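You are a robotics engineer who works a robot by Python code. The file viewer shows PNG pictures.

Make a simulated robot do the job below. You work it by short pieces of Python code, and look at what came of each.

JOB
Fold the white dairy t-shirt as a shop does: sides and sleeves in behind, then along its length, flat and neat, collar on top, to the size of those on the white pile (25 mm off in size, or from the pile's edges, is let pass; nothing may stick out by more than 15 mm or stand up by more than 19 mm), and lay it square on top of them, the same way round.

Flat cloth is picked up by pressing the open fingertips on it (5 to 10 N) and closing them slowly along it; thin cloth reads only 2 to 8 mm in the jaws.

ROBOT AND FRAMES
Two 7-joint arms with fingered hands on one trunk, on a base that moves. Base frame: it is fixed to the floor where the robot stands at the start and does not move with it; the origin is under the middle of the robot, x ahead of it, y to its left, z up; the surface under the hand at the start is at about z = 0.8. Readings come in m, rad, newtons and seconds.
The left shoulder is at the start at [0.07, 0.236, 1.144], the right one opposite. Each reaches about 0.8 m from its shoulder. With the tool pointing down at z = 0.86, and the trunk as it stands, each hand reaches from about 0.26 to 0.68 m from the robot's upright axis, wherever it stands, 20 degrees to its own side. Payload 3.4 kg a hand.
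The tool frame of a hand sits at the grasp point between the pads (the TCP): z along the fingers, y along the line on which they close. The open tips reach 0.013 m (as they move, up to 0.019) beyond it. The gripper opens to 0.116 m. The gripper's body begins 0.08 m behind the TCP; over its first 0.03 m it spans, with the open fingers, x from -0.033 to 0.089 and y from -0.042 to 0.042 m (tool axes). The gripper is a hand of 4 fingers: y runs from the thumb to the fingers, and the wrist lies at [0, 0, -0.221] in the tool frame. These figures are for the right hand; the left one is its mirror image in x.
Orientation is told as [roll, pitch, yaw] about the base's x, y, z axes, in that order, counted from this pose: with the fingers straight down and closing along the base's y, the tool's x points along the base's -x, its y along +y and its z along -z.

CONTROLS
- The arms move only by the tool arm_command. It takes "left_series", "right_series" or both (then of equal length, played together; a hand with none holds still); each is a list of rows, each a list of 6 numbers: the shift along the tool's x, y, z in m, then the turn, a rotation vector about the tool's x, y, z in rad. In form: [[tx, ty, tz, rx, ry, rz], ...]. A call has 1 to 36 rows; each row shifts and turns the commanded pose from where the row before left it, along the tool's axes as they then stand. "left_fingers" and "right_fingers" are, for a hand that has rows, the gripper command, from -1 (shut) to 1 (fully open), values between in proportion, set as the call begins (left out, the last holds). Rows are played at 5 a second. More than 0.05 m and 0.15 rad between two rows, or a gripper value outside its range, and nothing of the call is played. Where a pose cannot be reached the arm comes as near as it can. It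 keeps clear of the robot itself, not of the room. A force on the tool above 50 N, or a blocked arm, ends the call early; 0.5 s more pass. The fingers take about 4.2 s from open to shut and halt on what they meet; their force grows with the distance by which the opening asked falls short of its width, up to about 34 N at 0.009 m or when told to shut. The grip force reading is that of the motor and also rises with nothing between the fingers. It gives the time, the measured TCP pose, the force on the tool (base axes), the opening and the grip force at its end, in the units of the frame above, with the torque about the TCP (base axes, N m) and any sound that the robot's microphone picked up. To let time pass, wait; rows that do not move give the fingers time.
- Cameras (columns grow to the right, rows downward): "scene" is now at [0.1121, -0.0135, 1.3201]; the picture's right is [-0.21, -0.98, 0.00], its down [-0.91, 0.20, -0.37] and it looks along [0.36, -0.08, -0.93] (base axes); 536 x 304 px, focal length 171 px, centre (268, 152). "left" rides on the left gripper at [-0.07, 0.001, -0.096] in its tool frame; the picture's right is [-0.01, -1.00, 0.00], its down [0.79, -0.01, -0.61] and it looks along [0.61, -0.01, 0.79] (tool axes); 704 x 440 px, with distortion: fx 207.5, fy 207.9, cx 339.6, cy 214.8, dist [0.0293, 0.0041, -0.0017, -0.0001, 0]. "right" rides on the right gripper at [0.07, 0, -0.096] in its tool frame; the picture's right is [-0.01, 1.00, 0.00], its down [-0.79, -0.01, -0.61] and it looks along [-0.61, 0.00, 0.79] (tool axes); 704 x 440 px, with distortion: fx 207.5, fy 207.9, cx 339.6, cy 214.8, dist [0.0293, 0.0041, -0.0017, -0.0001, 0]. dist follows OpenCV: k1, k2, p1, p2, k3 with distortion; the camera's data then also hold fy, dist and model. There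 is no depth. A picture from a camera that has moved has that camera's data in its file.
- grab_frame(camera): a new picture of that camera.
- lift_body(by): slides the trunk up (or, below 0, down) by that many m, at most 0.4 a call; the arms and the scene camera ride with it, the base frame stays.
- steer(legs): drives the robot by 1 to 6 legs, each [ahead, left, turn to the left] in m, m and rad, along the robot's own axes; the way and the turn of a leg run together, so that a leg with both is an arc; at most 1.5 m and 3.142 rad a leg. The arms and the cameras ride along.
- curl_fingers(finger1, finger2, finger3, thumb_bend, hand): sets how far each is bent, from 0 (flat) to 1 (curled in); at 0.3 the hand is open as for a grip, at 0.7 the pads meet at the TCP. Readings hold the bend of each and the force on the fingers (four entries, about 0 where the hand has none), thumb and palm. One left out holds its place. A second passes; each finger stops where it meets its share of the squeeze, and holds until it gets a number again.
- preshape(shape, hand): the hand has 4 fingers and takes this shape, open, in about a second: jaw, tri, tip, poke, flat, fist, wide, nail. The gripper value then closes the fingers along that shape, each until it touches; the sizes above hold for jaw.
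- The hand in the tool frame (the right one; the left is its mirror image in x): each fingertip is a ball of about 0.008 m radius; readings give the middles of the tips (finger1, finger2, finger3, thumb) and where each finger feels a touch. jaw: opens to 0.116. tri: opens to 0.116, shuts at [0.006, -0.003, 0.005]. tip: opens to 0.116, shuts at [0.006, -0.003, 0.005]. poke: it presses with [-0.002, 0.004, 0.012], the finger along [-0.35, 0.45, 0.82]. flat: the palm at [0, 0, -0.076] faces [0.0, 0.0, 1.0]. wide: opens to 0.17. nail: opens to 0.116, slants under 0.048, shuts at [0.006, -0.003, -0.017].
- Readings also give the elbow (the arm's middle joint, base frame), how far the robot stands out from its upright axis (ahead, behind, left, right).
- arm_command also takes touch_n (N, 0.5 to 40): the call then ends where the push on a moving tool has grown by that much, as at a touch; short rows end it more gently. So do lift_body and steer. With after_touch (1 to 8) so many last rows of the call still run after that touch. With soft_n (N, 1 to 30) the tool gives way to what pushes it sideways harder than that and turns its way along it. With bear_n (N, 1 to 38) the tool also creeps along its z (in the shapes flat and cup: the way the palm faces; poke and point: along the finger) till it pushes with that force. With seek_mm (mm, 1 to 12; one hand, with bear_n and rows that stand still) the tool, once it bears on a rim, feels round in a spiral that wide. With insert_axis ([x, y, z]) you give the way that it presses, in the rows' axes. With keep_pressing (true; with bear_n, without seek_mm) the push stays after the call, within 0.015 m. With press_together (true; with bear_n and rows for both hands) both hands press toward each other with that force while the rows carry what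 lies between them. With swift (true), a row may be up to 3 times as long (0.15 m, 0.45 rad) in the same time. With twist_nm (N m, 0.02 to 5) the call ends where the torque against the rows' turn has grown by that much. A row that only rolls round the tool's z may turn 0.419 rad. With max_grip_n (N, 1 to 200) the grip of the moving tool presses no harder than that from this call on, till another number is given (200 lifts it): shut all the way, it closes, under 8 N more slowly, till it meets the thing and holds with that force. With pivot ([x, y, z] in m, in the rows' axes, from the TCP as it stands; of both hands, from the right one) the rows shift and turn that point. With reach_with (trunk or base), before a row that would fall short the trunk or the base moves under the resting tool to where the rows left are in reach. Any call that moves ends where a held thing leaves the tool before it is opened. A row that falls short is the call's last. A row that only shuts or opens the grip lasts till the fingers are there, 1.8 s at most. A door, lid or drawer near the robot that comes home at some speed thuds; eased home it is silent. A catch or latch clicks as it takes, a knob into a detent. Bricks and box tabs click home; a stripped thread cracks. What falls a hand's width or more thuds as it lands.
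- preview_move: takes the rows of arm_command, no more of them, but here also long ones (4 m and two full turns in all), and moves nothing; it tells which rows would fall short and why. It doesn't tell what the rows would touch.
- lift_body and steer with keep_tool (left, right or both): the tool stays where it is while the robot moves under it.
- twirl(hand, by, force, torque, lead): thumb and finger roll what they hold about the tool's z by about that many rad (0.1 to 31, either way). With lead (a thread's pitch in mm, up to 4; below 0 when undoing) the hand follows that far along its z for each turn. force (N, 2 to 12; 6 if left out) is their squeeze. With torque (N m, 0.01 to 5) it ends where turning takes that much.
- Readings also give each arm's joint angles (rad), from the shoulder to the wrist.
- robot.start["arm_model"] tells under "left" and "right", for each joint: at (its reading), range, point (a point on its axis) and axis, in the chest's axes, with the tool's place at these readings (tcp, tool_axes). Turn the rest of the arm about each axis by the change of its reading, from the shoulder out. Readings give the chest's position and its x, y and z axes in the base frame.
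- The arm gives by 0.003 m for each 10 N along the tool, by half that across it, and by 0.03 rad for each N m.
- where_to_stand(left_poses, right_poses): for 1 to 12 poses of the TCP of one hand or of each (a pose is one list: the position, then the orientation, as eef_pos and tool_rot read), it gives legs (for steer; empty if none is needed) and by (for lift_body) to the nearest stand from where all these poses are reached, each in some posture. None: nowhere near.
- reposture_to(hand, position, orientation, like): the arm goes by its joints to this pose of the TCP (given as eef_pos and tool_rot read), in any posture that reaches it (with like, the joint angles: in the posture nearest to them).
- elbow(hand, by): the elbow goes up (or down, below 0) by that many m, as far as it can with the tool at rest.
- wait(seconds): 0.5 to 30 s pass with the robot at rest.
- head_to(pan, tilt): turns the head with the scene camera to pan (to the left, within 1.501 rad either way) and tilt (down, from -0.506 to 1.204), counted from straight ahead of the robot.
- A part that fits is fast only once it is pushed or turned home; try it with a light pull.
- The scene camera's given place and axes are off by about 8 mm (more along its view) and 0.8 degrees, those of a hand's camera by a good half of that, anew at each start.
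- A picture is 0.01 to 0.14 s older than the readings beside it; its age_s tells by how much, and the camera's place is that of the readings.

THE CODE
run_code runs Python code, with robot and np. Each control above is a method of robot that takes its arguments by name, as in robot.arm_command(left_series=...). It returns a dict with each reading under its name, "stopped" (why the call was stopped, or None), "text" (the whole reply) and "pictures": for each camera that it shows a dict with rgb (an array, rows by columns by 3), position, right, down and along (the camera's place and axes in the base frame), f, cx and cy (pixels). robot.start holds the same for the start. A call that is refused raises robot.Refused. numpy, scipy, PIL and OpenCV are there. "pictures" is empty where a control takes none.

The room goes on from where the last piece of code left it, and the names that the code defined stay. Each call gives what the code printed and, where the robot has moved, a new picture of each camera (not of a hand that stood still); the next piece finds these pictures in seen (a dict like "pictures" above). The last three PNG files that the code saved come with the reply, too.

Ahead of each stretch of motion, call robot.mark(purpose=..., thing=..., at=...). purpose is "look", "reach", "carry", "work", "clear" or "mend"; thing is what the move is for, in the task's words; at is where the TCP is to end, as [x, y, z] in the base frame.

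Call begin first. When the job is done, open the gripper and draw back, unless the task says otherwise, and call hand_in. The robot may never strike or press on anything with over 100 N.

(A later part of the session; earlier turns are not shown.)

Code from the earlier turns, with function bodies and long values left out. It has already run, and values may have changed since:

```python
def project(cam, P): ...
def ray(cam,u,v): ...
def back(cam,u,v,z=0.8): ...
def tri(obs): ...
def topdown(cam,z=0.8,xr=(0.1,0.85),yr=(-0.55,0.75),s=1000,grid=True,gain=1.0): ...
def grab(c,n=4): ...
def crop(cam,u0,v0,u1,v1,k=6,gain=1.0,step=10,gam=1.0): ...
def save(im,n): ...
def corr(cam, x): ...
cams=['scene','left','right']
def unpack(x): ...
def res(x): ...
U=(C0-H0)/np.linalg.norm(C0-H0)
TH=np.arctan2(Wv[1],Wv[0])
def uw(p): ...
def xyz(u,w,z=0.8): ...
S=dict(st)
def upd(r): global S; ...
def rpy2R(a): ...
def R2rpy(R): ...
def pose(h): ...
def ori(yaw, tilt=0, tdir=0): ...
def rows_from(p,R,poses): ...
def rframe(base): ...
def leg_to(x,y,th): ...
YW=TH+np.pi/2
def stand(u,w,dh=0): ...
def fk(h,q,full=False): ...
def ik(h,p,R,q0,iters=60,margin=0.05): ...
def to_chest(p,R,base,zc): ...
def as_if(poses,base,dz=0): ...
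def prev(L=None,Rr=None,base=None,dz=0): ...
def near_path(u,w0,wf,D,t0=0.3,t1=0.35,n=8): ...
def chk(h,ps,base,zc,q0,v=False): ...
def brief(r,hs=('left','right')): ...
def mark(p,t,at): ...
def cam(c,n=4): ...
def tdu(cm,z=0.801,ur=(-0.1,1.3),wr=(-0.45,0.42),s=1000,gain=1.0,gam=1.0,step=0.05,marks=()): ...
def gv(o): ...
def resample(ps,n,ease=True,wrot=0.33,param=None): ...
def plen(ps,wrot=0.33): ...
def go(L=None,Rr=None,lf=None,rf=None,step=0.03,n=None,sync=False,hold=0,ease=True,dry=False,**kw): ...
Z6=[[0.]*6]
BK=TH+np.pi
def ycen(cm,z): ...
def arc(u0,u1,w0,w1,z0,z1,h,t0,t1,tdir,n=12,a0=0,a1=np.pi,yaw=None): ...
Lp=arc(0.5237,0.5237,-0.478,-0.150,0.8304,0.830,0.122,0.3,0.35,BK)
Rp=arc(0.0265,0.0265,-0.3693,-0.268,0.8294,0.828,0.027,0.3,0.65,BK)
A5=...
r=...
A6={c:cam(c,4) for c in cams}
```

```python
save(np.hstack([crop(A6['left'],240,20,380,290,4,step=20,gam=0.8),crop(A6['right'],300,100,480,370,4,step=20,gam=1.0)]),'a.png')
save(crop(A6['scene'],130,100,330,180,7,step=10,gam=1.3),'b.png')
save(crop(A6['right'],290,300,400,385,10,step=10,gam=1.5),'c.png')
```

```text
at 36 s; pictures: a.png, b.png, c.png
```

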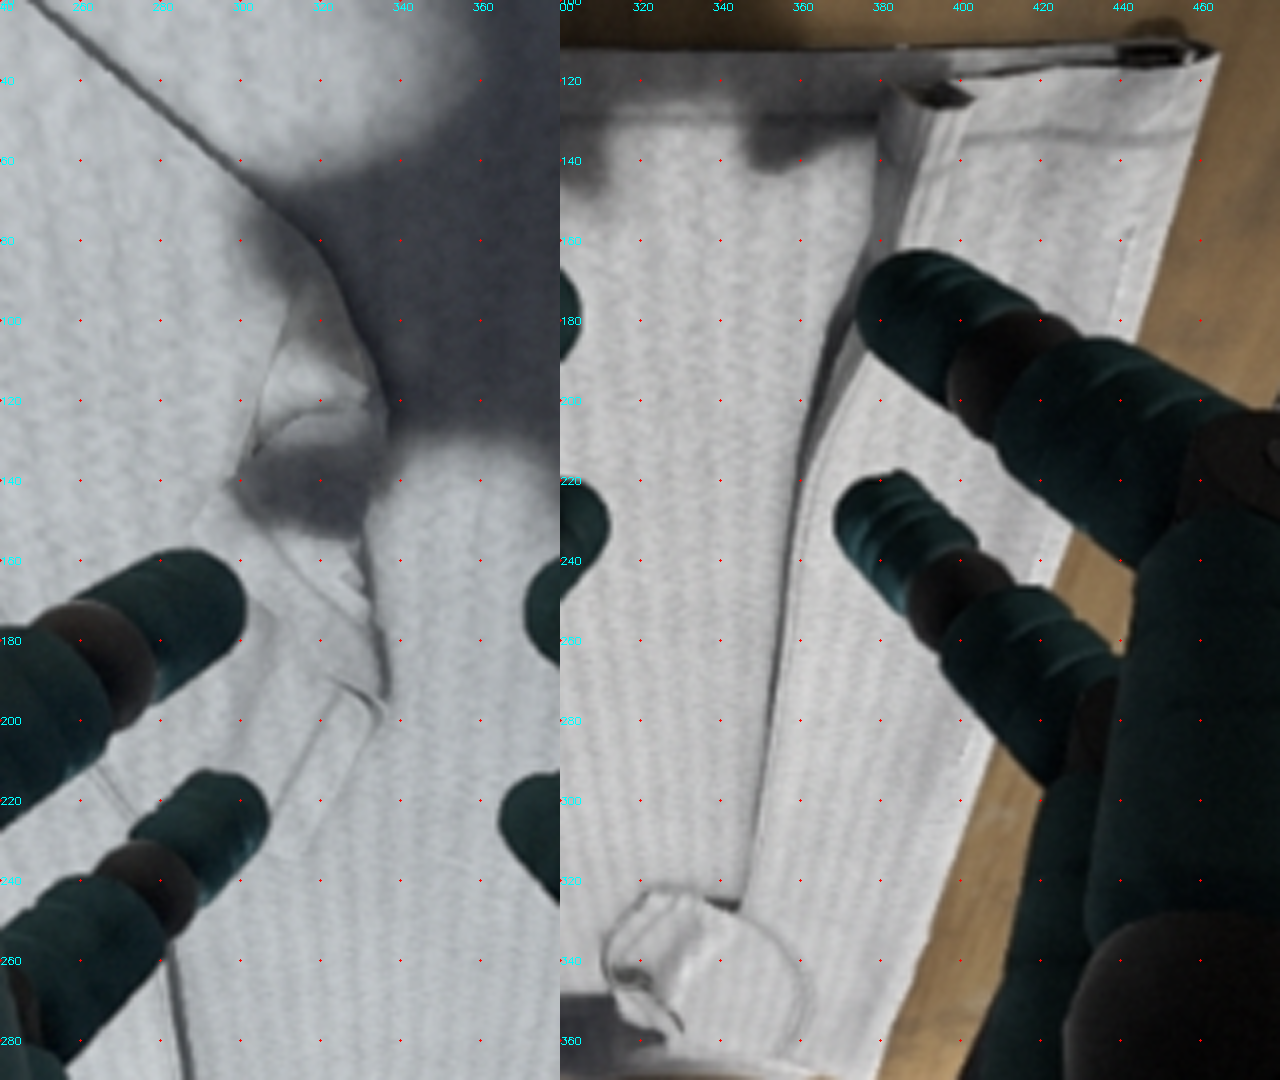

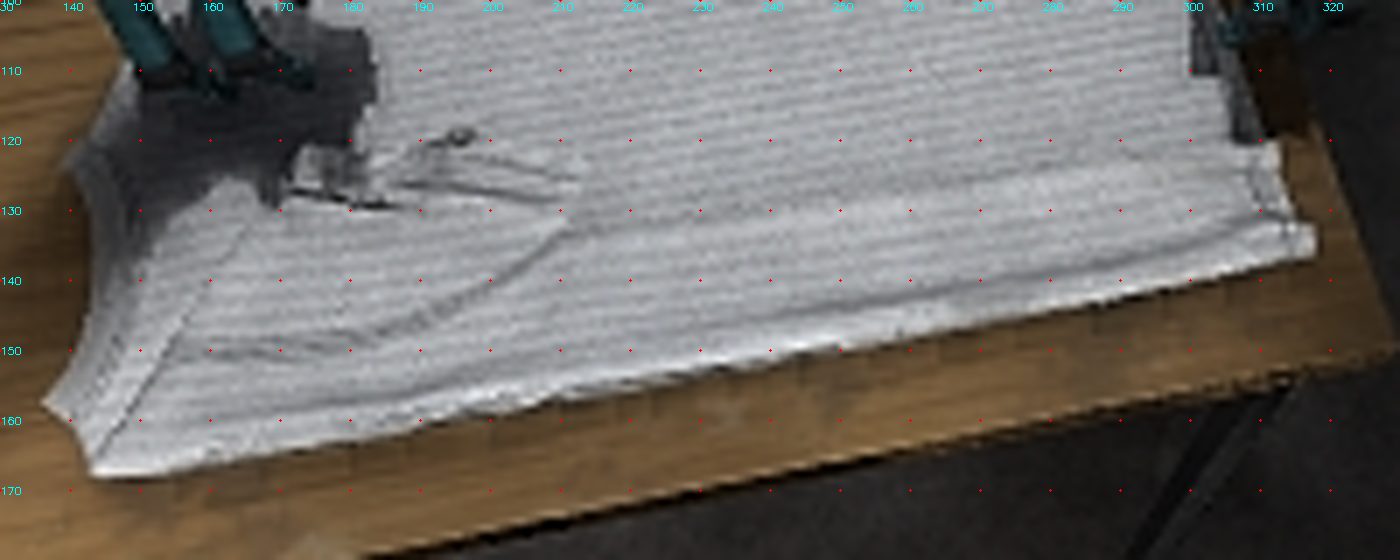

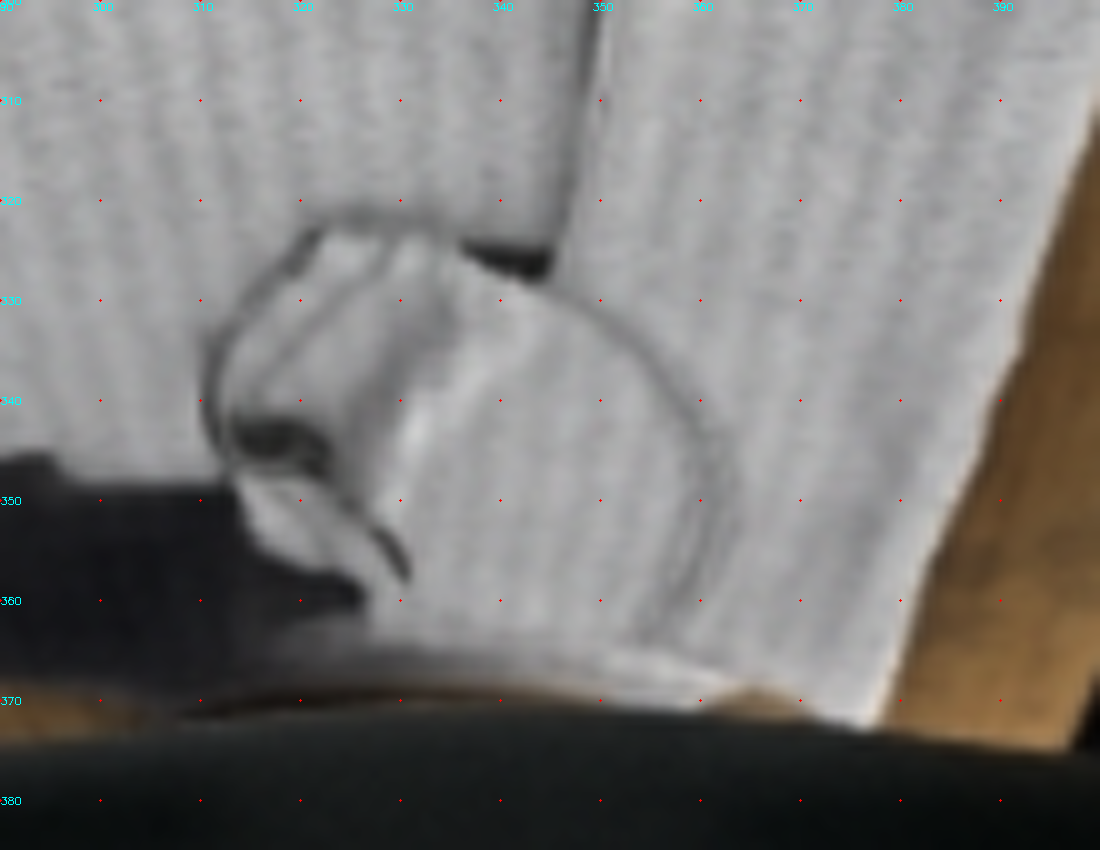

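```python
def at_u(cm,px,u):
    d=ray(cm,*px); p=cm['position']; t=(u-uw(p)[0])/(d[:2]@U); q=p+t*d; return np.r_[uw(q),q[2]]
for px in [(340,112),(383,121),(403,124.5),(397,119.5),(450,111),(450,117),(464,113)]: print(px,at_u(A6['right'],px,0.002))
def t3(*o): p,e=tri(o); return np.r_[uw(p),p[2]],np.round(e,4)
print('cuff loop',t3((A6['left'],330,193),(A6['scene'],195.5,119.3),(A6['right'],318,344)))
print('tip',t3((A6['left'],299,140),(A6['right'],330,357)))
print('lower corner',t3((A6['left'],312,234),(A6['scene'],213,126),(A6['right'],323,322)))
save(np.hstack([tdu(A6['left'],z=0.81,ur=(0.38,0.66),wr=(-0.33,-0.05),s=2500,step=0.02),tdu(A6['right'],z=0.81,ur=(-0.04,0.24),wr=(-0.35,-0.07),s=2500,step=0.02)]),'a.png')
```

```text
(340, 112) [ 0.002  -0.1989  0.7909]
(383, 121) [ 0.002  -0.2348  0.8271]
(403, 124.5) [ 0.002  -0.2486  0.839 ]
(397, 119.5) [ 0.002  -0.2474  0.8229]
(450, 111) [ 0.002  -0.3033  0.7949]
(450, 117) [ 0.002  -0.2938  0.8181]
(464, 113) [ 0.002  -0.3118  0.8046]
cuff loop (array([ 0.4662, -0.1417,  0.8176]), array([0.0031, 0.0045, 0.0055]))
tip (array([ 0.5282, -0.1694,  0.8207]), array([0.0024, 0.0024]))
lower corner (array([ 0.3985, -0.1665,  0.8031]), array([0.004 , 0.0068, 0.0055]))
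at 36 s; pictures: a.png
```

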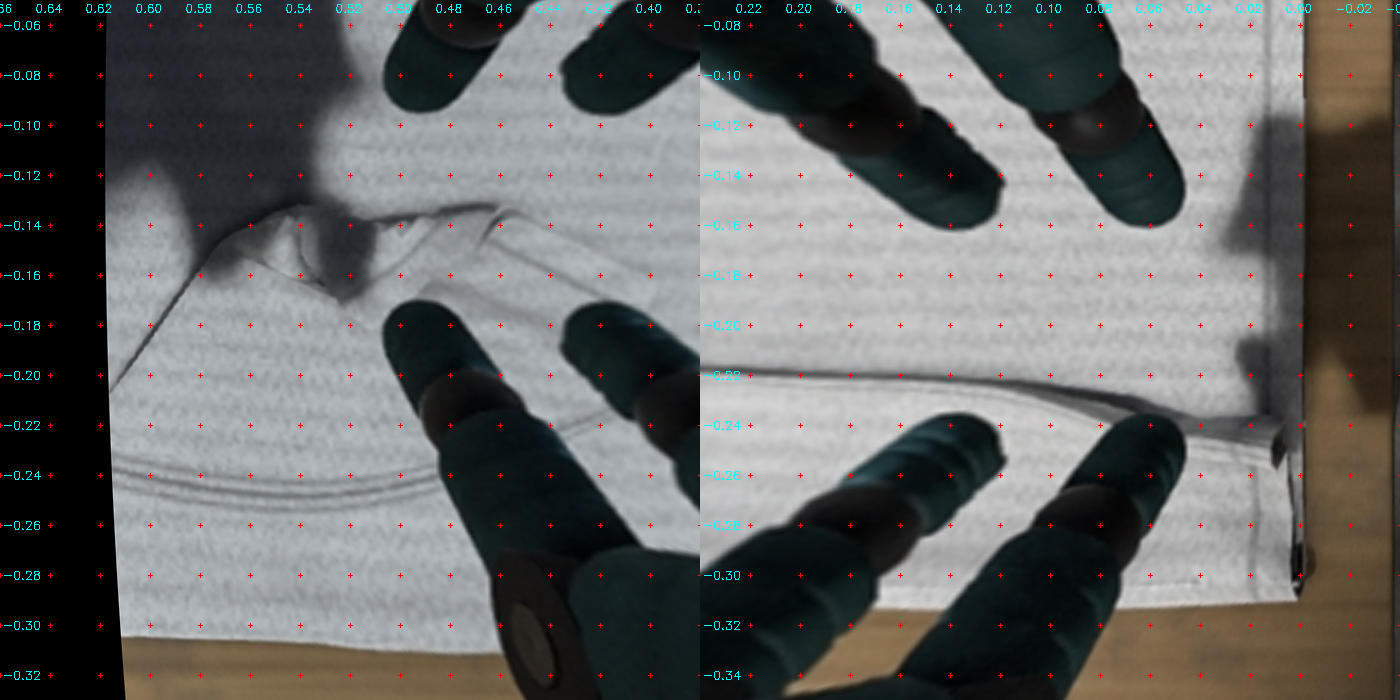

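```python
V=ori(YW)
mark('work','smooth the folded near side of the white dairy t-shirt',xyz(0.52,-0.075,0.82))
r=go([(xyz(0.52,-0.205,0.865),V),(xyz(0.52,-0.214,0.8203),V)],[(xyz(0.031,-0.246,0.865),V),(xyz(0.031,-0.246,0.821),V)],n=8,sync=True)
Lp=[(xyz(0.52,-0.09,0.820),ori(YW,0.0,TH)),(xyz(0.52,-0.07,0.835),ori(YW,0.03,TH)),(xyz(0.522,-0.065,0.885),ori(YW,0.03,TH))]
Rp=[(xyz(0.031,-0.165,0.8208),V),(xyz(0.031,-0.15,0.835),V),(xyz(0.029,-0.14,0.885),V)]
r=go(Lp,Rp,step=0.013,sync=True,dry=True)
r=go(Lp,Rp,step=0.013,sync=True)
A7={c:cam(c,4) for c in cams}
save(tdu(A7['scene'],z=0.803,ur=(-0.1,0.85),wr=(-0.45,0.3),s=1300,gam=1.3),'b.png')
```

```text
t 39.4 stopped None base [-0.1488, -0.2715, 0.126] [ 0.2688 -0.6801] chest z 1.2287
left uw [ 0.5202 -0.2132] z 0.8189 rot [-0.005, -0.005, 1.698] F [0.6, -0.5, 1.0] open 0.0349 grip 0.1 ff [0.0, 0.0, 0.0, 0.1, 0.0, 0.0]
right uw [ 0.0321 -0.2457] z 0.821 rot [0.0, -0.005, 1.691] F [-0.4, 0.0, 0.8] open 0.0361 grip 0.0 ff [0.1, 0.0, 0.0, 0.1, 0.0, 0.0]
["left joints allow a turn about the tool's z of: [3.84, -2.094]", "right joints allow a turn about the tool's z of: [2.094, -4.014]"]
16 every row is in reach
t 43.7 stopped None base [-0.1488, -0.2715, 0.126] [ 0.2688 -0.6801] chest z 1.2284
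left uw [ 0.5213 -0.064 ] z 0.8853 rot [-0.024, 0.002, 1.688] F [0.1, -0.6, 0.0] open 0.0365 grip 0.0 ff [0.0, 0.0, 0.0, 0.0, 0.0, 0.0]
right uw [ 0.0283 -0.1407] z 0.885 rot [-0.004, 0.005, 1.691] F [-0.4, 0.3, 0.2] open 0.0363 grip 0.0 ff [0.0, 0.0, 0.0, 0.0, 0.0, 0.0]
["left joints allow a turn about the tool's z of: [3.316, -2.618]", "right joints allow a turn about the tool's z of: [2.269, -3.665]"]
at 44 s; pictures: scene, right, left, b.png
```

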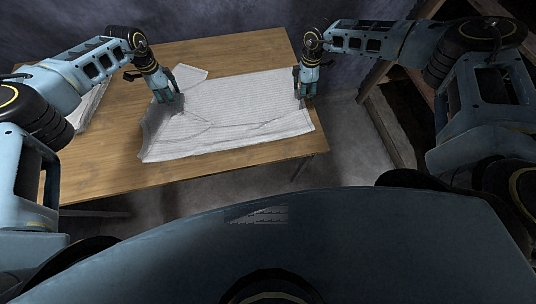

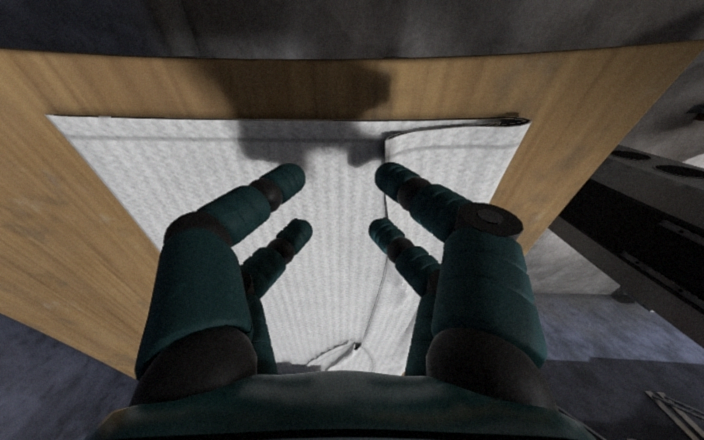

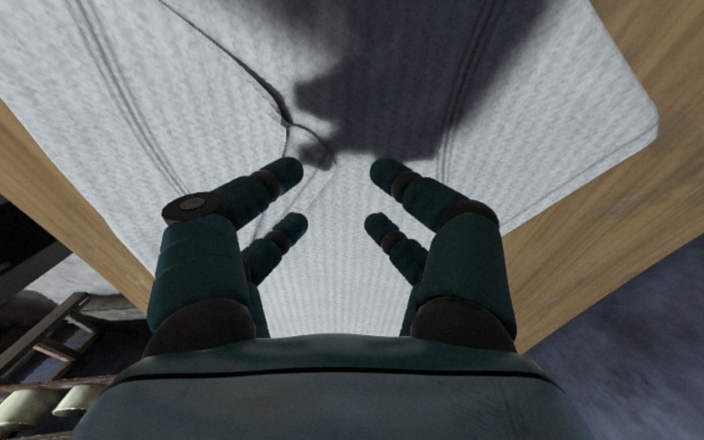

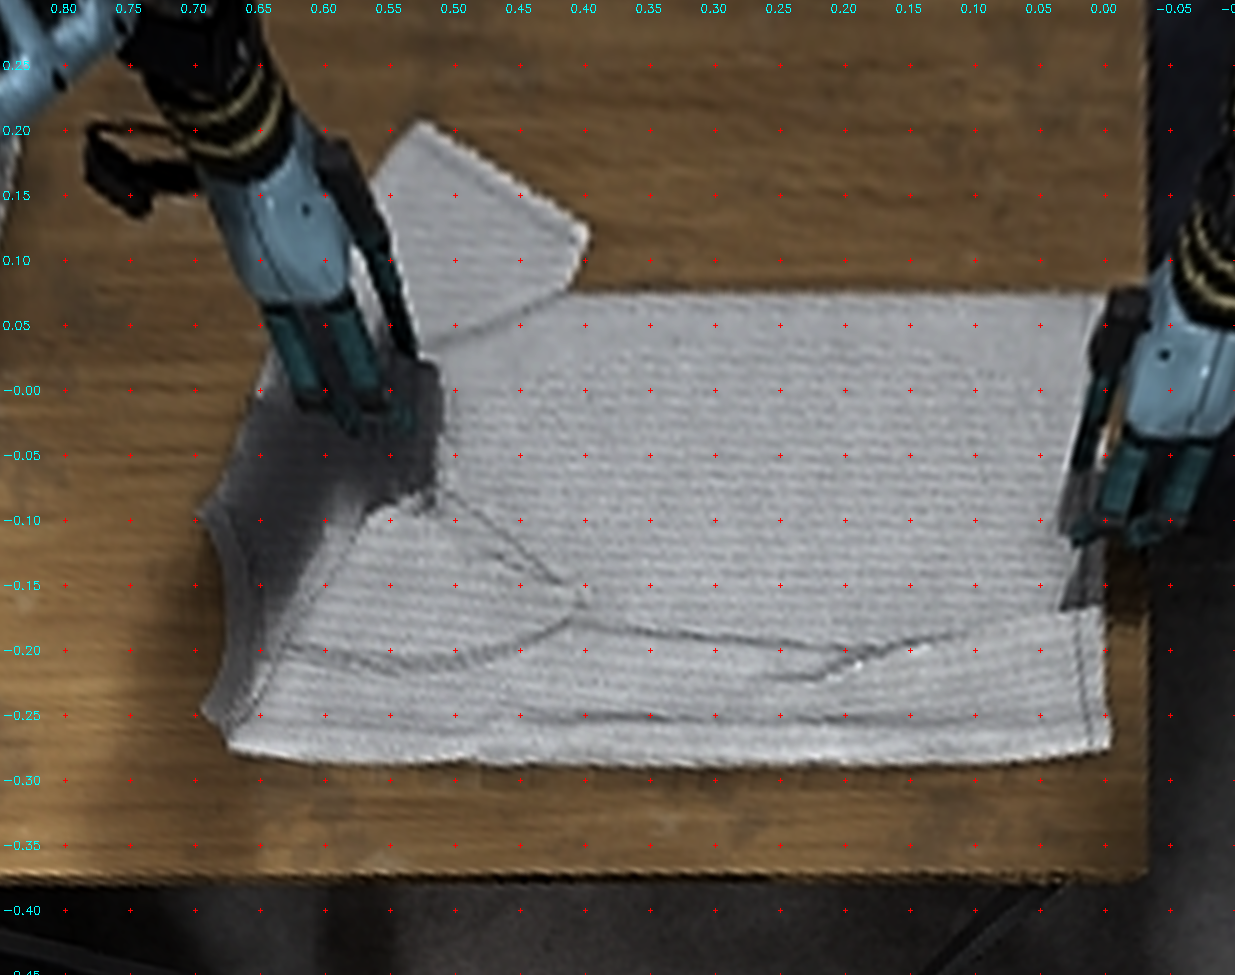

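```python
save(crop(A7['right'],360,100,545,180,7,step=10,gam=0.9),'a.png')
save(crop(A7['scene'],130,95,330,175,7,step=10,gam=1.4),'b.png')
save(np.hstack([tdu(A7['left'],z=0.806,ur=(0.34,0.62),wr=(-0.32,-0.02),s=2500,step=0.02),tdu(A7['right'],z=0.806,ur=(-0.04,0.24),wr=(-0.35,-0.05),s=2500,step=0.02)]),'c.png')
print(A7['right']['position'],uw(A7['right']['position']))
```

```text
[ 0.4243 -0.5125  0.9785] [-0.0396 -0.1403]
at 44 s; pictures: a.png, b.png, c.png
```

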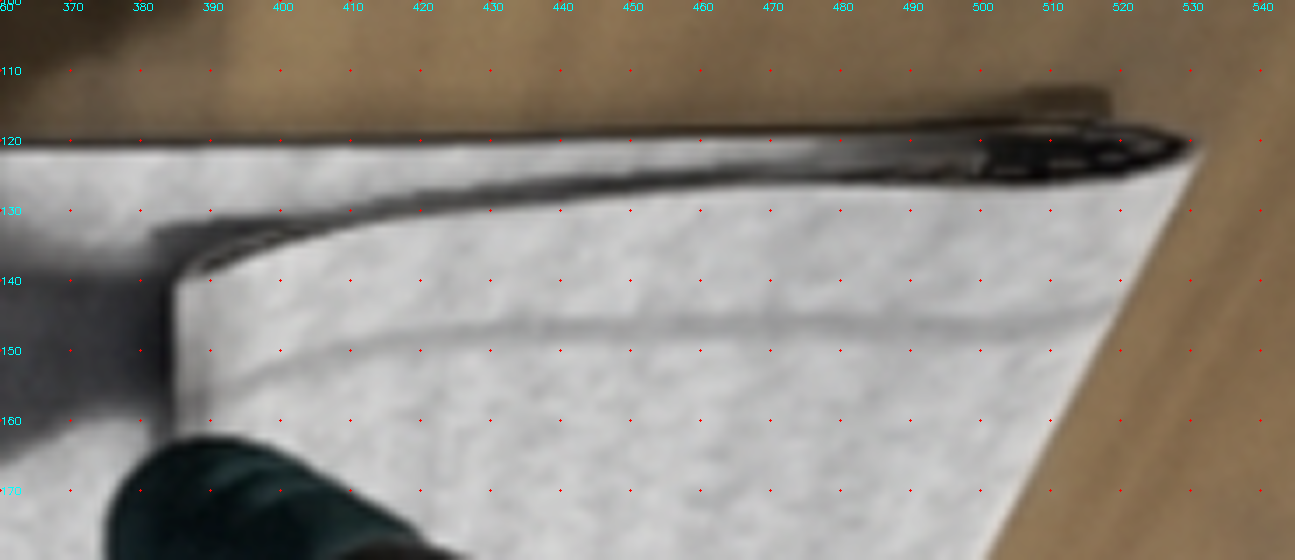

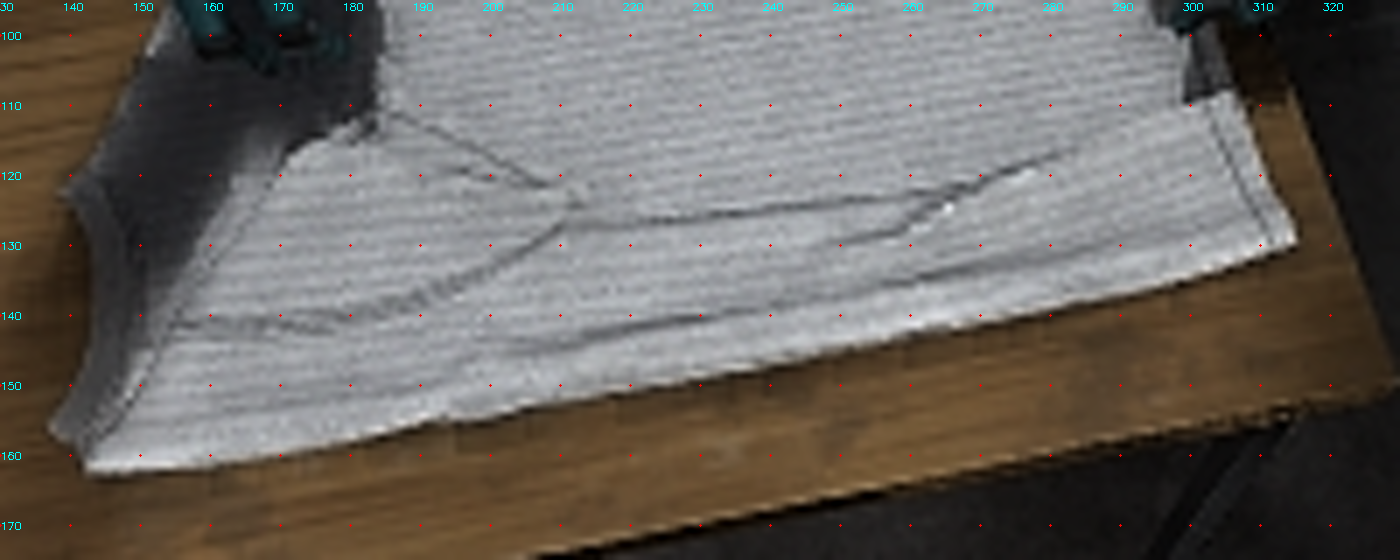

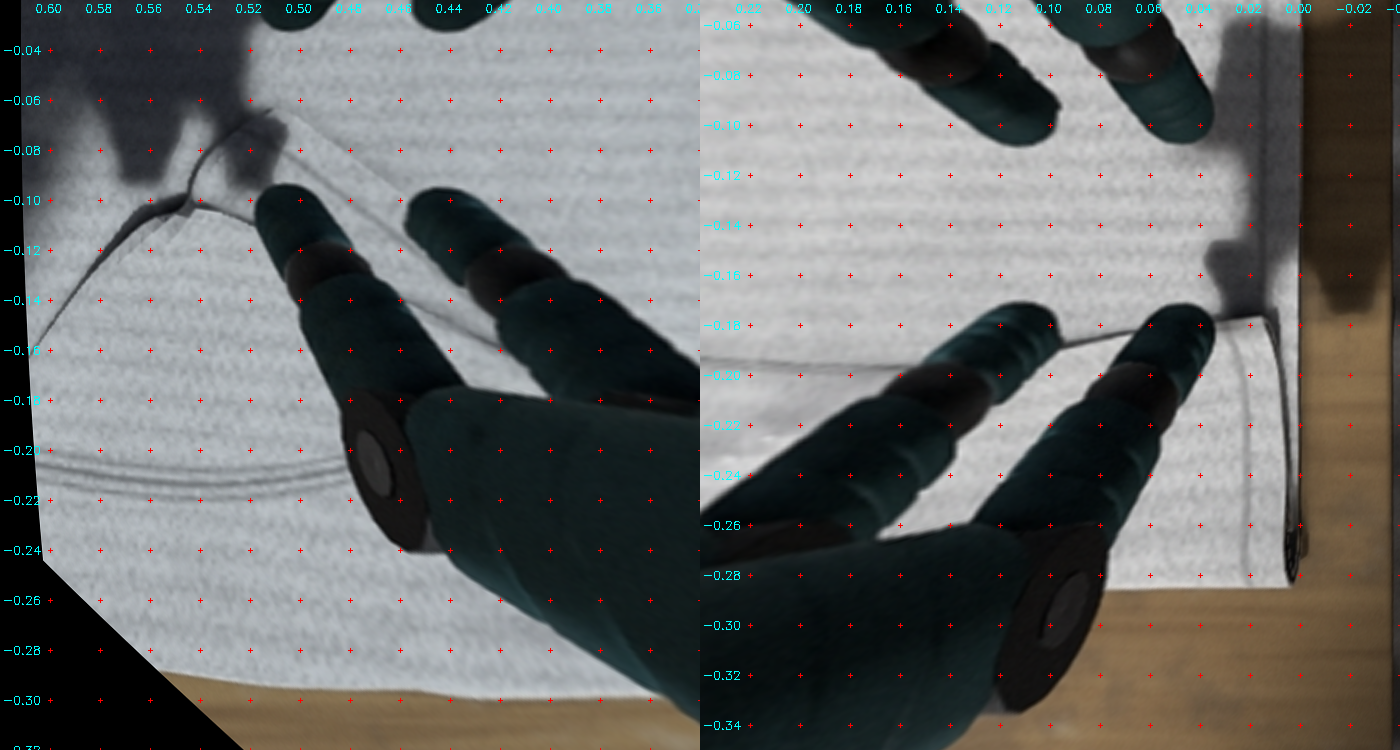

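```python
mark('mend','near fold of the white dairy t-shirt',xyz(0.56,-0.275,0.818))
r=go([(xyz(0.555,-0.21,0.855),V),(xyz(0.56,-0.225,0.823),V)],[(xyz(0.05,-0.215,0.855),V),(xyz(0.055,-0.222,0.824),V)],lf=-1,rf=-1,n=9,sync=True)
r=robot.arm_command(left_series=Z6*6,right_series=Z6*6,bear_n=2.5); brief(r)
zl,zr=S['left_eef_pos'][2],S['right_eef_pos'][2]
r=go([(xyz(0.56,-0.245,zl),V)],[(xyz(0.055,-0.245,zr),V)],n=4)
A8={c:cam(c,4) for c in cams}
save(tdu(A8['scene'],z=0.803,ur=(-0.1,0.85),wr=(-0.45,0.3),s=1300,gam=1.3),'b.png')
```

```text
t 46.8 stopped None base [-0.1488, -0.2715, 0.126] [ 0.2688 -0.6801] chest z 1.2279
left uw [ 0.5596 -0.2255] z 0.8225 rot [-0.004, 0.0, 1.689] F [0.1, -0.5, 0.5] open 0.0 grip 2.6 ff [0.1, 0.0, 0.0, 0.0, 0.0, 0.1]
right uw [ 0.0553 -0.2218] z 0.8247 rot [0.0, -0.003, 1.691] F [-0.4, 0.0, 0.5] open 0.0002 grip 3.1 ff [0.0, 0.1, 0.0, 0.1, 0.0, 0.1]
["left joints allow a turn about the tool's z of: [3.665, -2.269]", "right joints allow a turn about the tool's z of: [2.094, -3.84]"]
t 48.6 stopped None base [-0.1488, -0.2715, 0.126] [ 0.2688 -0.6801] chest z 1.2279
left uw [ 0.5601 -0.2255] z 0.8184 rot [-0.004, 0.0, 1.691] F [0.2, -0.8, 0.8] open 0.0 grip 34.0 ff [0.0, 0.0, 0.0, 0.1, 0.0, 0.0]
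right uw [ 0.0553 -0.222 ] z 0.8208 rot [0.0, -0.003, 1.691] F [-0.1, 0.0, 0.6] open 0.0013 grip 34.1 ff [0.0, 0.0, 0.0, 0.0, 0.0, 0.0]
t 49.9 stopped None base [-0.1488, -0.2715, 0.126] [ 0.2688 -0.6801] chest z 1.2279
left uw [ 0.5596 -0.2446] z 0.8187 rot [-0.004, 0.0, 1.691] F [0.7, -0.6, 0.3] open 0.0 grip 33.9 ff [0.1, 0.0, 0.0, 0.1, 0.0, 0.1]
right uw [ 0.0544 -0.245 ] z 0.8212 rot [0.0, 0.005, 1.691] F [0.1, 0.2, 0.2] open 0.0011 grip 33.9 ff [0.1, 0.0, 0.1, 0.1, 0.0, 0.0]
["left joints allow a turn about the tool's z of: [3.665, -2.269]", "right joints allow a turn about the tool's z of: [1.92, -4.014]"]
at 50 s; pictures: scene, right, left, b.png
```

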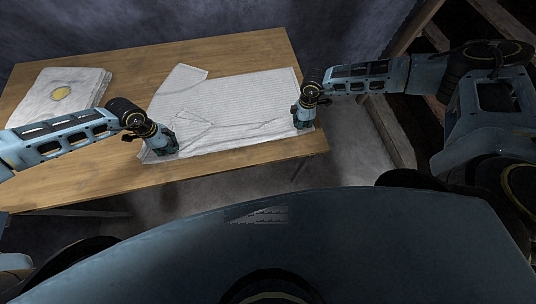

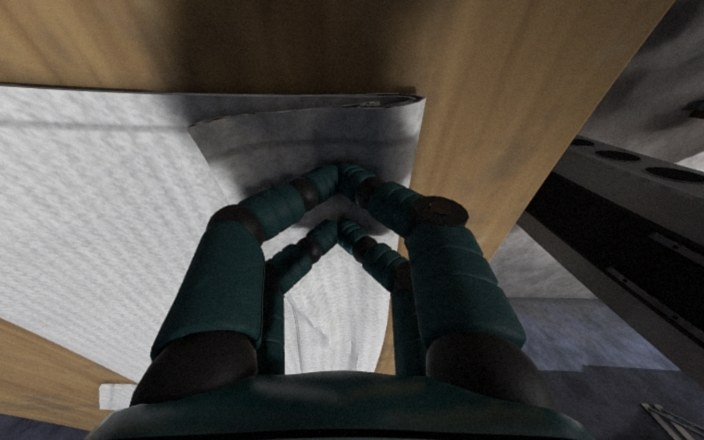

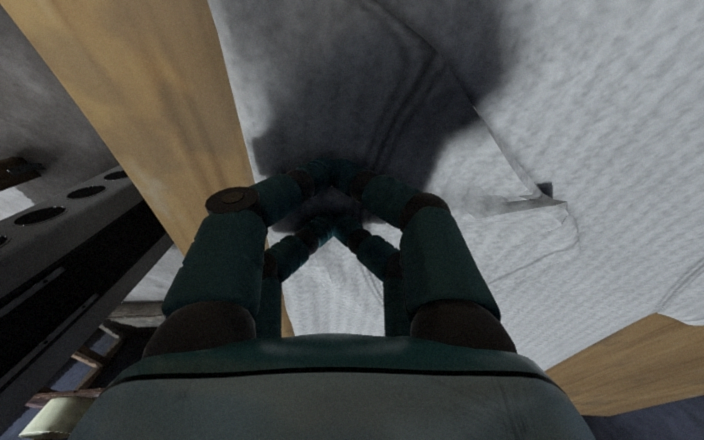

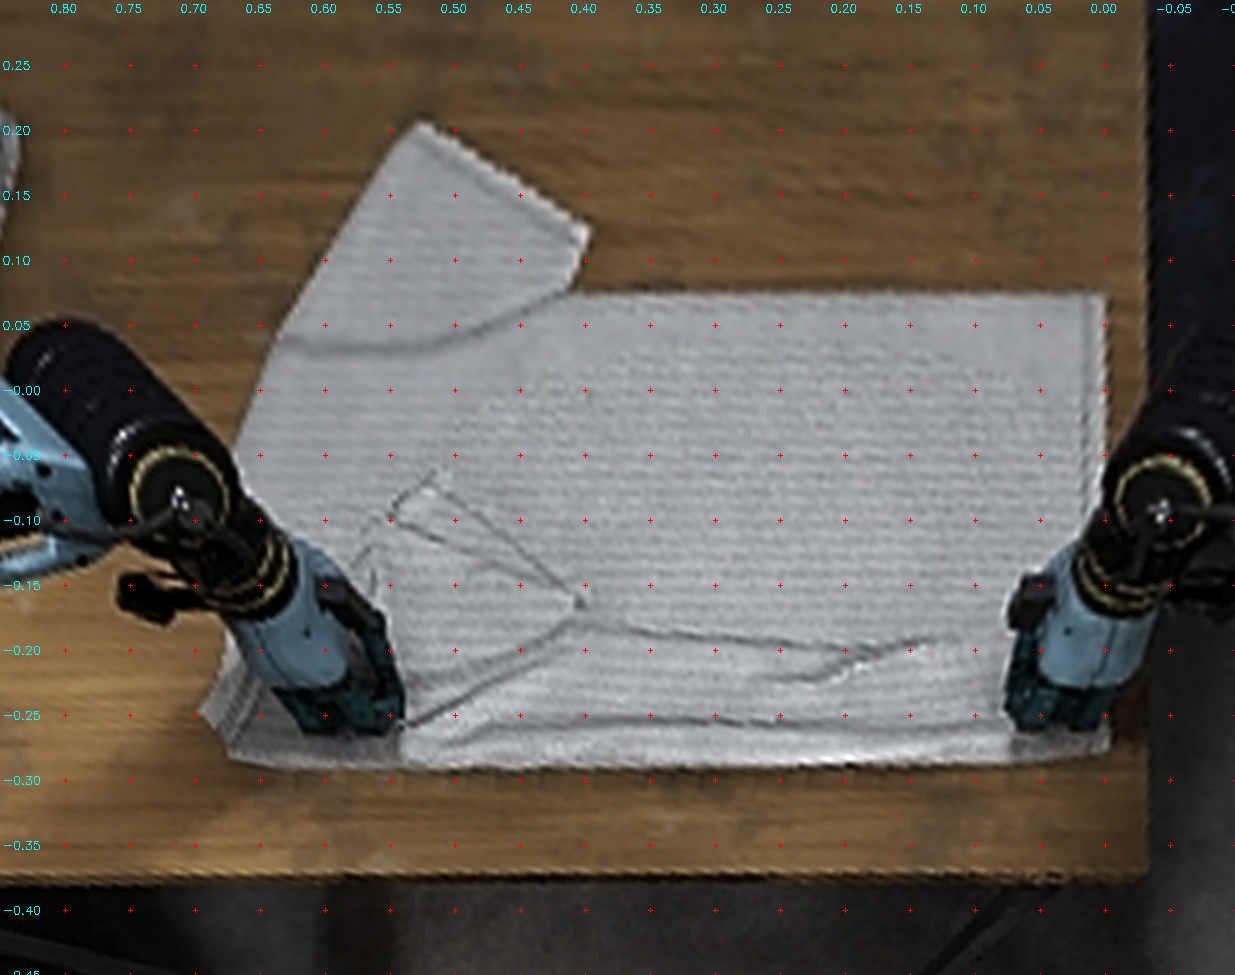

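```python
save(np.vstack([crop(A7['scene'],130,95,330,175,6,step=10,gam=1.4),crop(A8['scene'],130,95,330,175,6,step=10,gam=1.4)]),'a.png')
save(np.hstack([tdu(A8['left'],z=0.806,ur=(0.38,0.66),wr=(-0.32,-0.02),s=2500,step=0.02,gam=0.7),tdu(A8['right'],z=0.806,ur=(-0.04,0.24),wr=(-0.35,-0.05),s=2500,step=0.02,gam=0.7)]),'b.png')
save(crop(A8['right'],170,80,440,170,5,step=10,gam=0.6),'c.png')
```

```text
at 50 s; pictures: a.png, b.png, c.png
```

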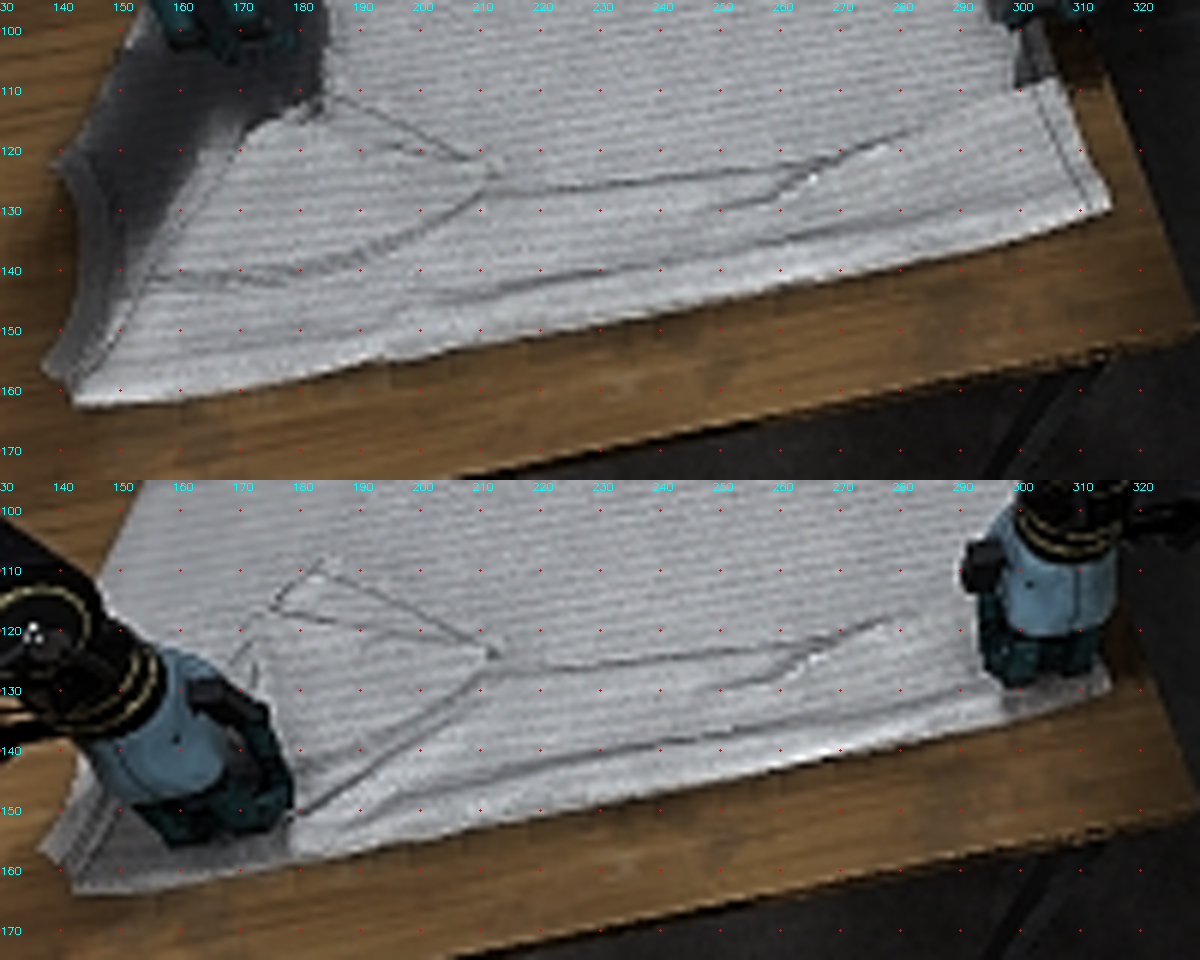

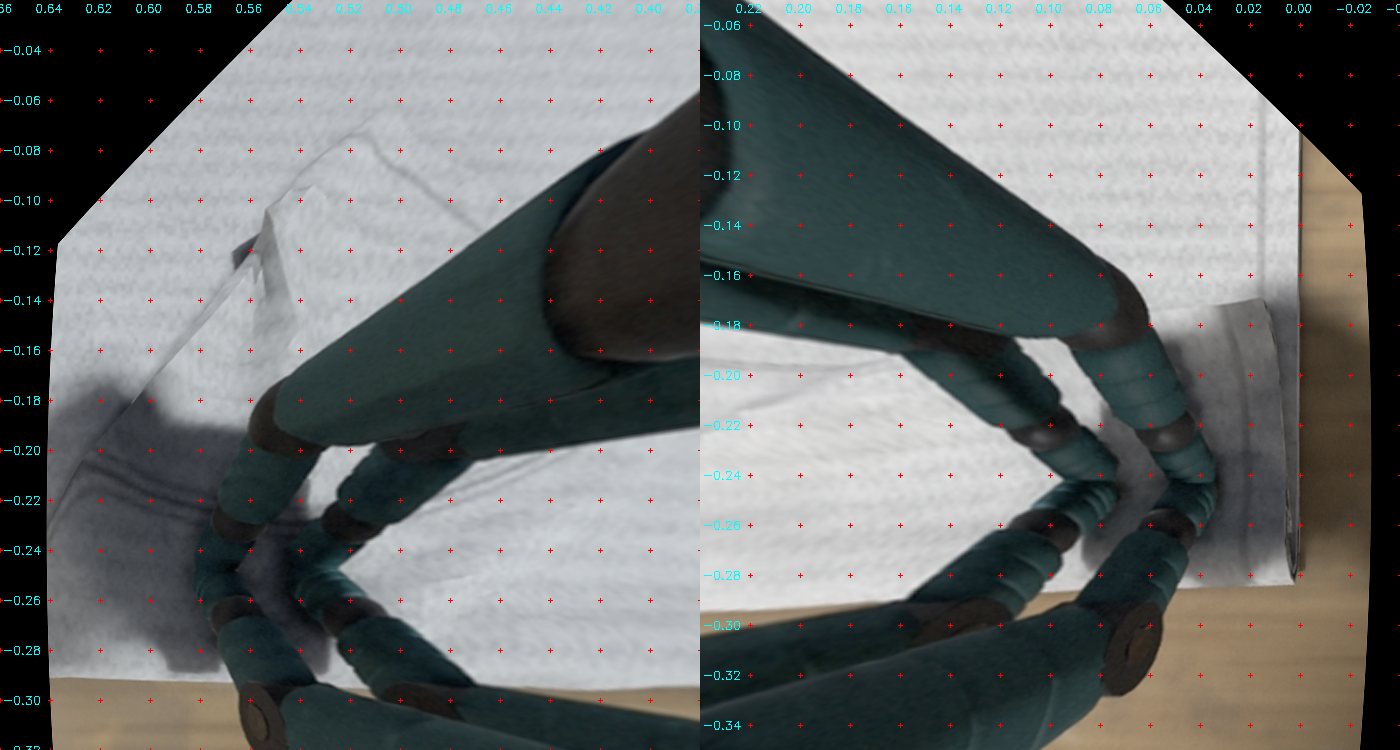

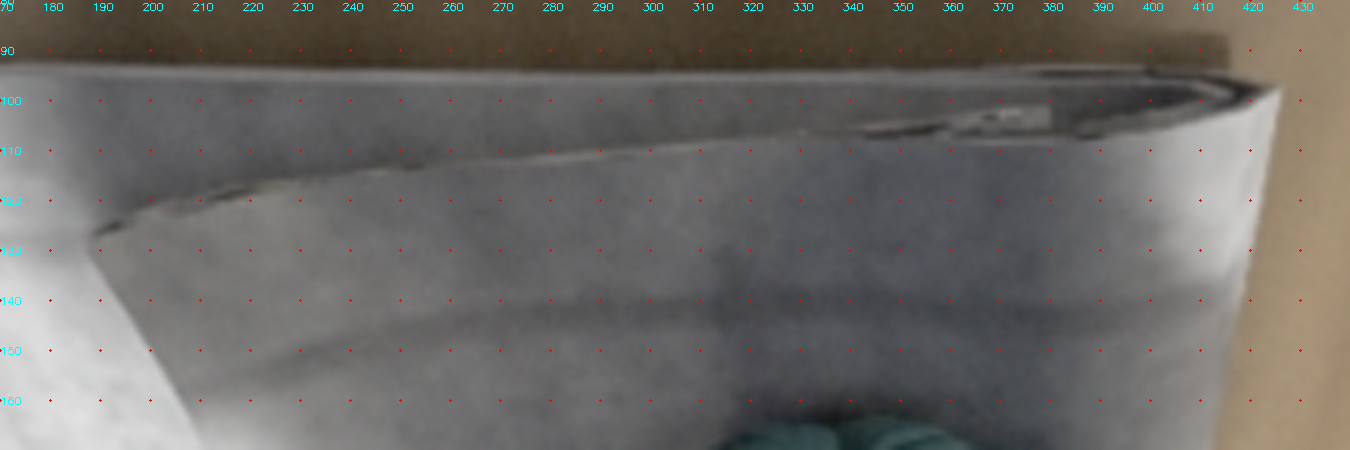

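```python
mark('mend','near fold of the white dairy t-shirt',xyz(0.512,-0.121,0.818))
r=go([(xyz(0.558,-0.24,0.845),V),(xyz(0.52,-0.135,0.85),V),(xyz(0.512,-0.121,0.826),V)],[(xyz(0.054,-0.243,0.845),V),(xyz(0.035,-0.193,0.848),V),(xyz(0.033,-0.190,0.826),V)],lf=gv(0.036),rf=gv(0.036),n=12,sync=True)
r=robot.arm_command(left_series=Z6*9,right_series=Z6*9,bear_n=3.5,keep_pressing=True); brief(r)
A9={c:cam(c,4) for c in cams}
save(np.hstack([crop(A9['left'],260,70,420,320,4,step=20,gam=0.6),crop(A9['right'],260,110,420,360,4,step=20,gam=0.6)]),'a.png')
```

```text
t 52.9 stopped None base [-0.1488, -0.2715, 0.126] [ 0.2688 -0.6801] chest z 1.2277
left uw [ 0.5119 -0.1214] z 0.8253 rot [0.005, -0.002, 1.696] F [0.3, -0.3, 0.5] open 0.0361 grip 0.1 ff [0.1, 0.0, 0.1, 0.0, 0.0, 0.0]
right uw [ 0.033  -0.1895] z 0.8259 rot [0.002, -0.004, 1.691] F [-0.4, 0.3, 0.9] open 0.0357 grip 0.2 ff [0.0, 0.0, 0.0, 0.1, 0.0, 0.1]
["left joints allow a turn about the tool's z of: [3.491, -2.443]", "right joints allow a turn about the tool's z of: [2.094, -3.665]"]
t 55.0 stopped None base [-0.1488, -0.2715, 0.126] [ 0.2688 -0.6801] chest z 1.2277
left uw [ 0.5124 -0.121 ] z 0.8179 rot [0.003, -0.002, 1.696] F [0.3, -0.3, 1.7] open 0.0361 grip 0.1 ff [0.0, 0.1, 0.1, 0.1, 0.0, 0.0]
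right uw [ 0.0329 -0.1903] z 0.8217 rot [0.002, -0.004, 1.691] F [-0.4, 0.1, 0.9] open 0.0357 grip 0.0 ff [0.1, 0.1, 0.0, 0.1, 0.0, 0.1]
at 55 s; pictures: scene, right, left, a.png
```

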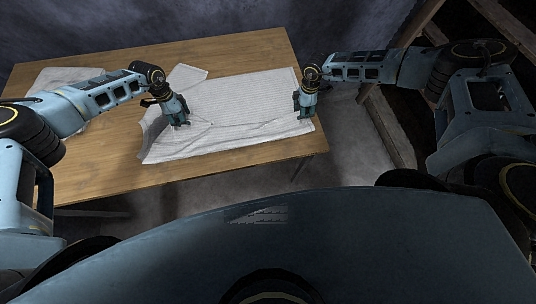

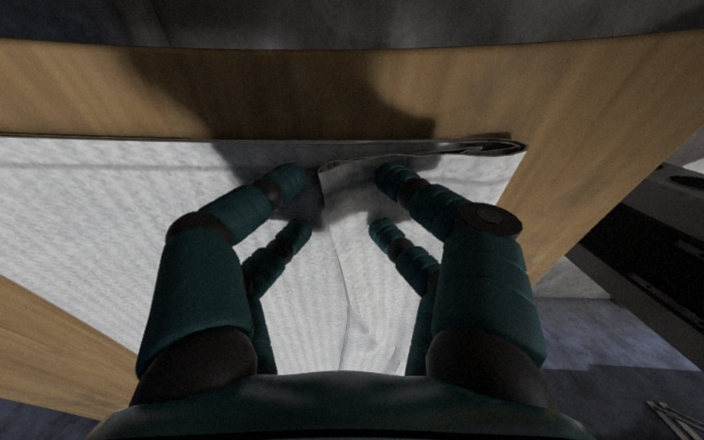

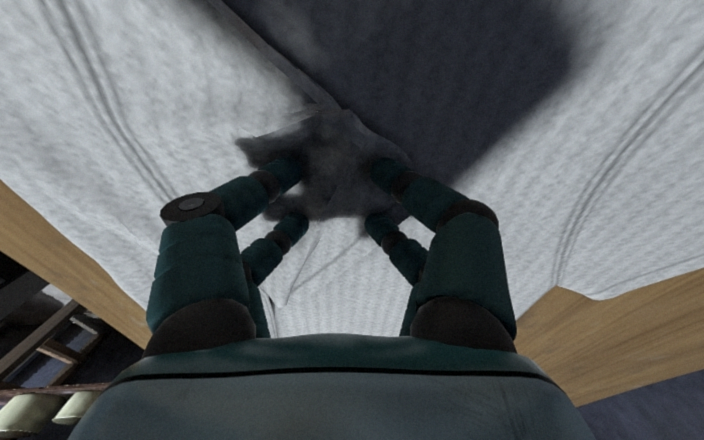

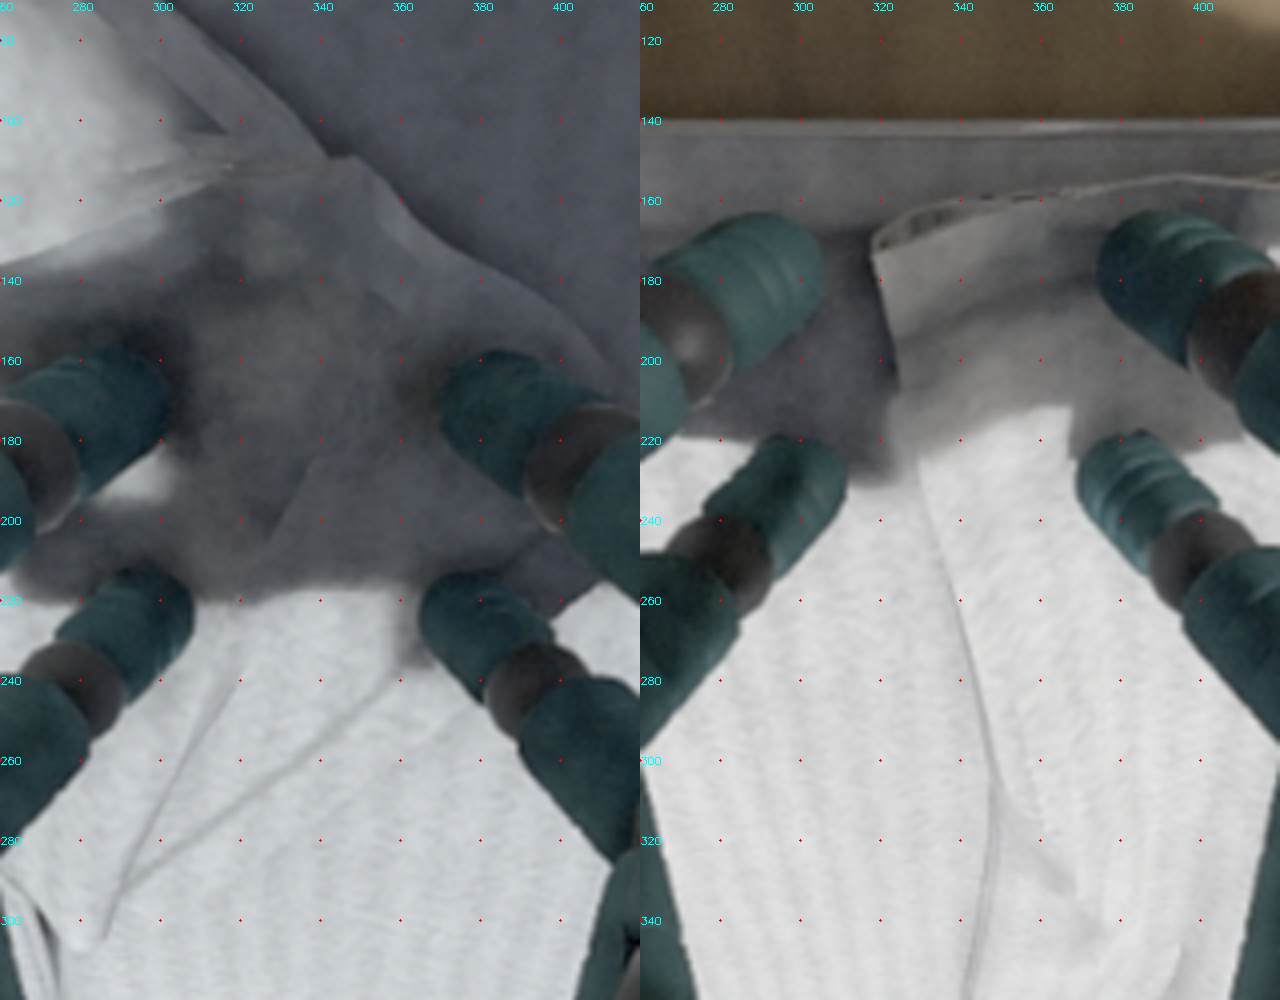

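```python
r=go([(xyz(0.5124,-0.121,0.8170),V)],[(xyz(0.033,-0.190,0.8187),V)],n=2)
r=go([(xyz(0.5124,-0.139,0.8170),V)],[(xyz(0.033,-0.208,0.8187),V)],n=8,ease=False,lf=-1,rf=-1,hold=4)
A10={c:cam(c,4) for c in cams}
save(np.hstack([crop(A10['left'],260,70,420,320,4,step=20,gam=0.6),crop(A10['right'],260,110,420,360,4,step=20,gam=0.6)]),'a.png')
save(tdu(A10['scene'],z=0.803,ur=(-0.1,0.85),wr=(-0.45,0.3),s=1300,gam=1.3),'b.png')
```

```text
t 55.9 stopped None base [-0.1488, -0.2715, 0.126] [ 0.2688 -0.6801] chest z 1.2278
left uw [ 0.5123 -0.1208] z 0.8171 rot [0.003, -0.002, 1.696] F [0.5, -0.5, 3.3] open 0.0361 grip 0.1 ff [0.1, 0.0, 0.0, 0.1, 0.0, 0.0]
right uw [ 0.0326 -0.1896] z 0.8183 rot [0.002, -0.004, 1.691] F [-0.7, 0.2, 1.9] open 0.0357 grip 0.0 ff [0.0, 0.1, 0.0, 0.1, 0.0, 0.0]
["left joints allow a turn about the tool's z of: [3.491, -2.443]", "right joints allow a turn about the tool's z of: [2.269, -3.665]"]
t 58.4 stopped None base [-0.1488, -0.2715, 0.126] [ 0.2688 -0.6801] chest z 1.2277
left uw [ 0.5122 -0.1387] z 0.8182 rot [-0.004, 0.002, 1.691] F [1.7, -0.9, 5.5] open 0.0 grip 33.9 ff [0.1, 0.1, 0.0, 0.1, 0.0, 0.0]
right uw [ 0.0328 -0.2082] z 0.819 rot [-0.004, 0.004, 1.698] F [0.4, 0.8, 3.3] open 0.0 grip 33.9 ff [0.0, 0.0, 0.1, 0.0, 0.0, 0.0]
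["left joints allow a turn about the tool's z of: [3.491, -2.443]", "right joints allow a turn about the tool's z of: [2.094, -3.84]"]
at 58 s; pictures: scene, right, left, a.png, b.png
```

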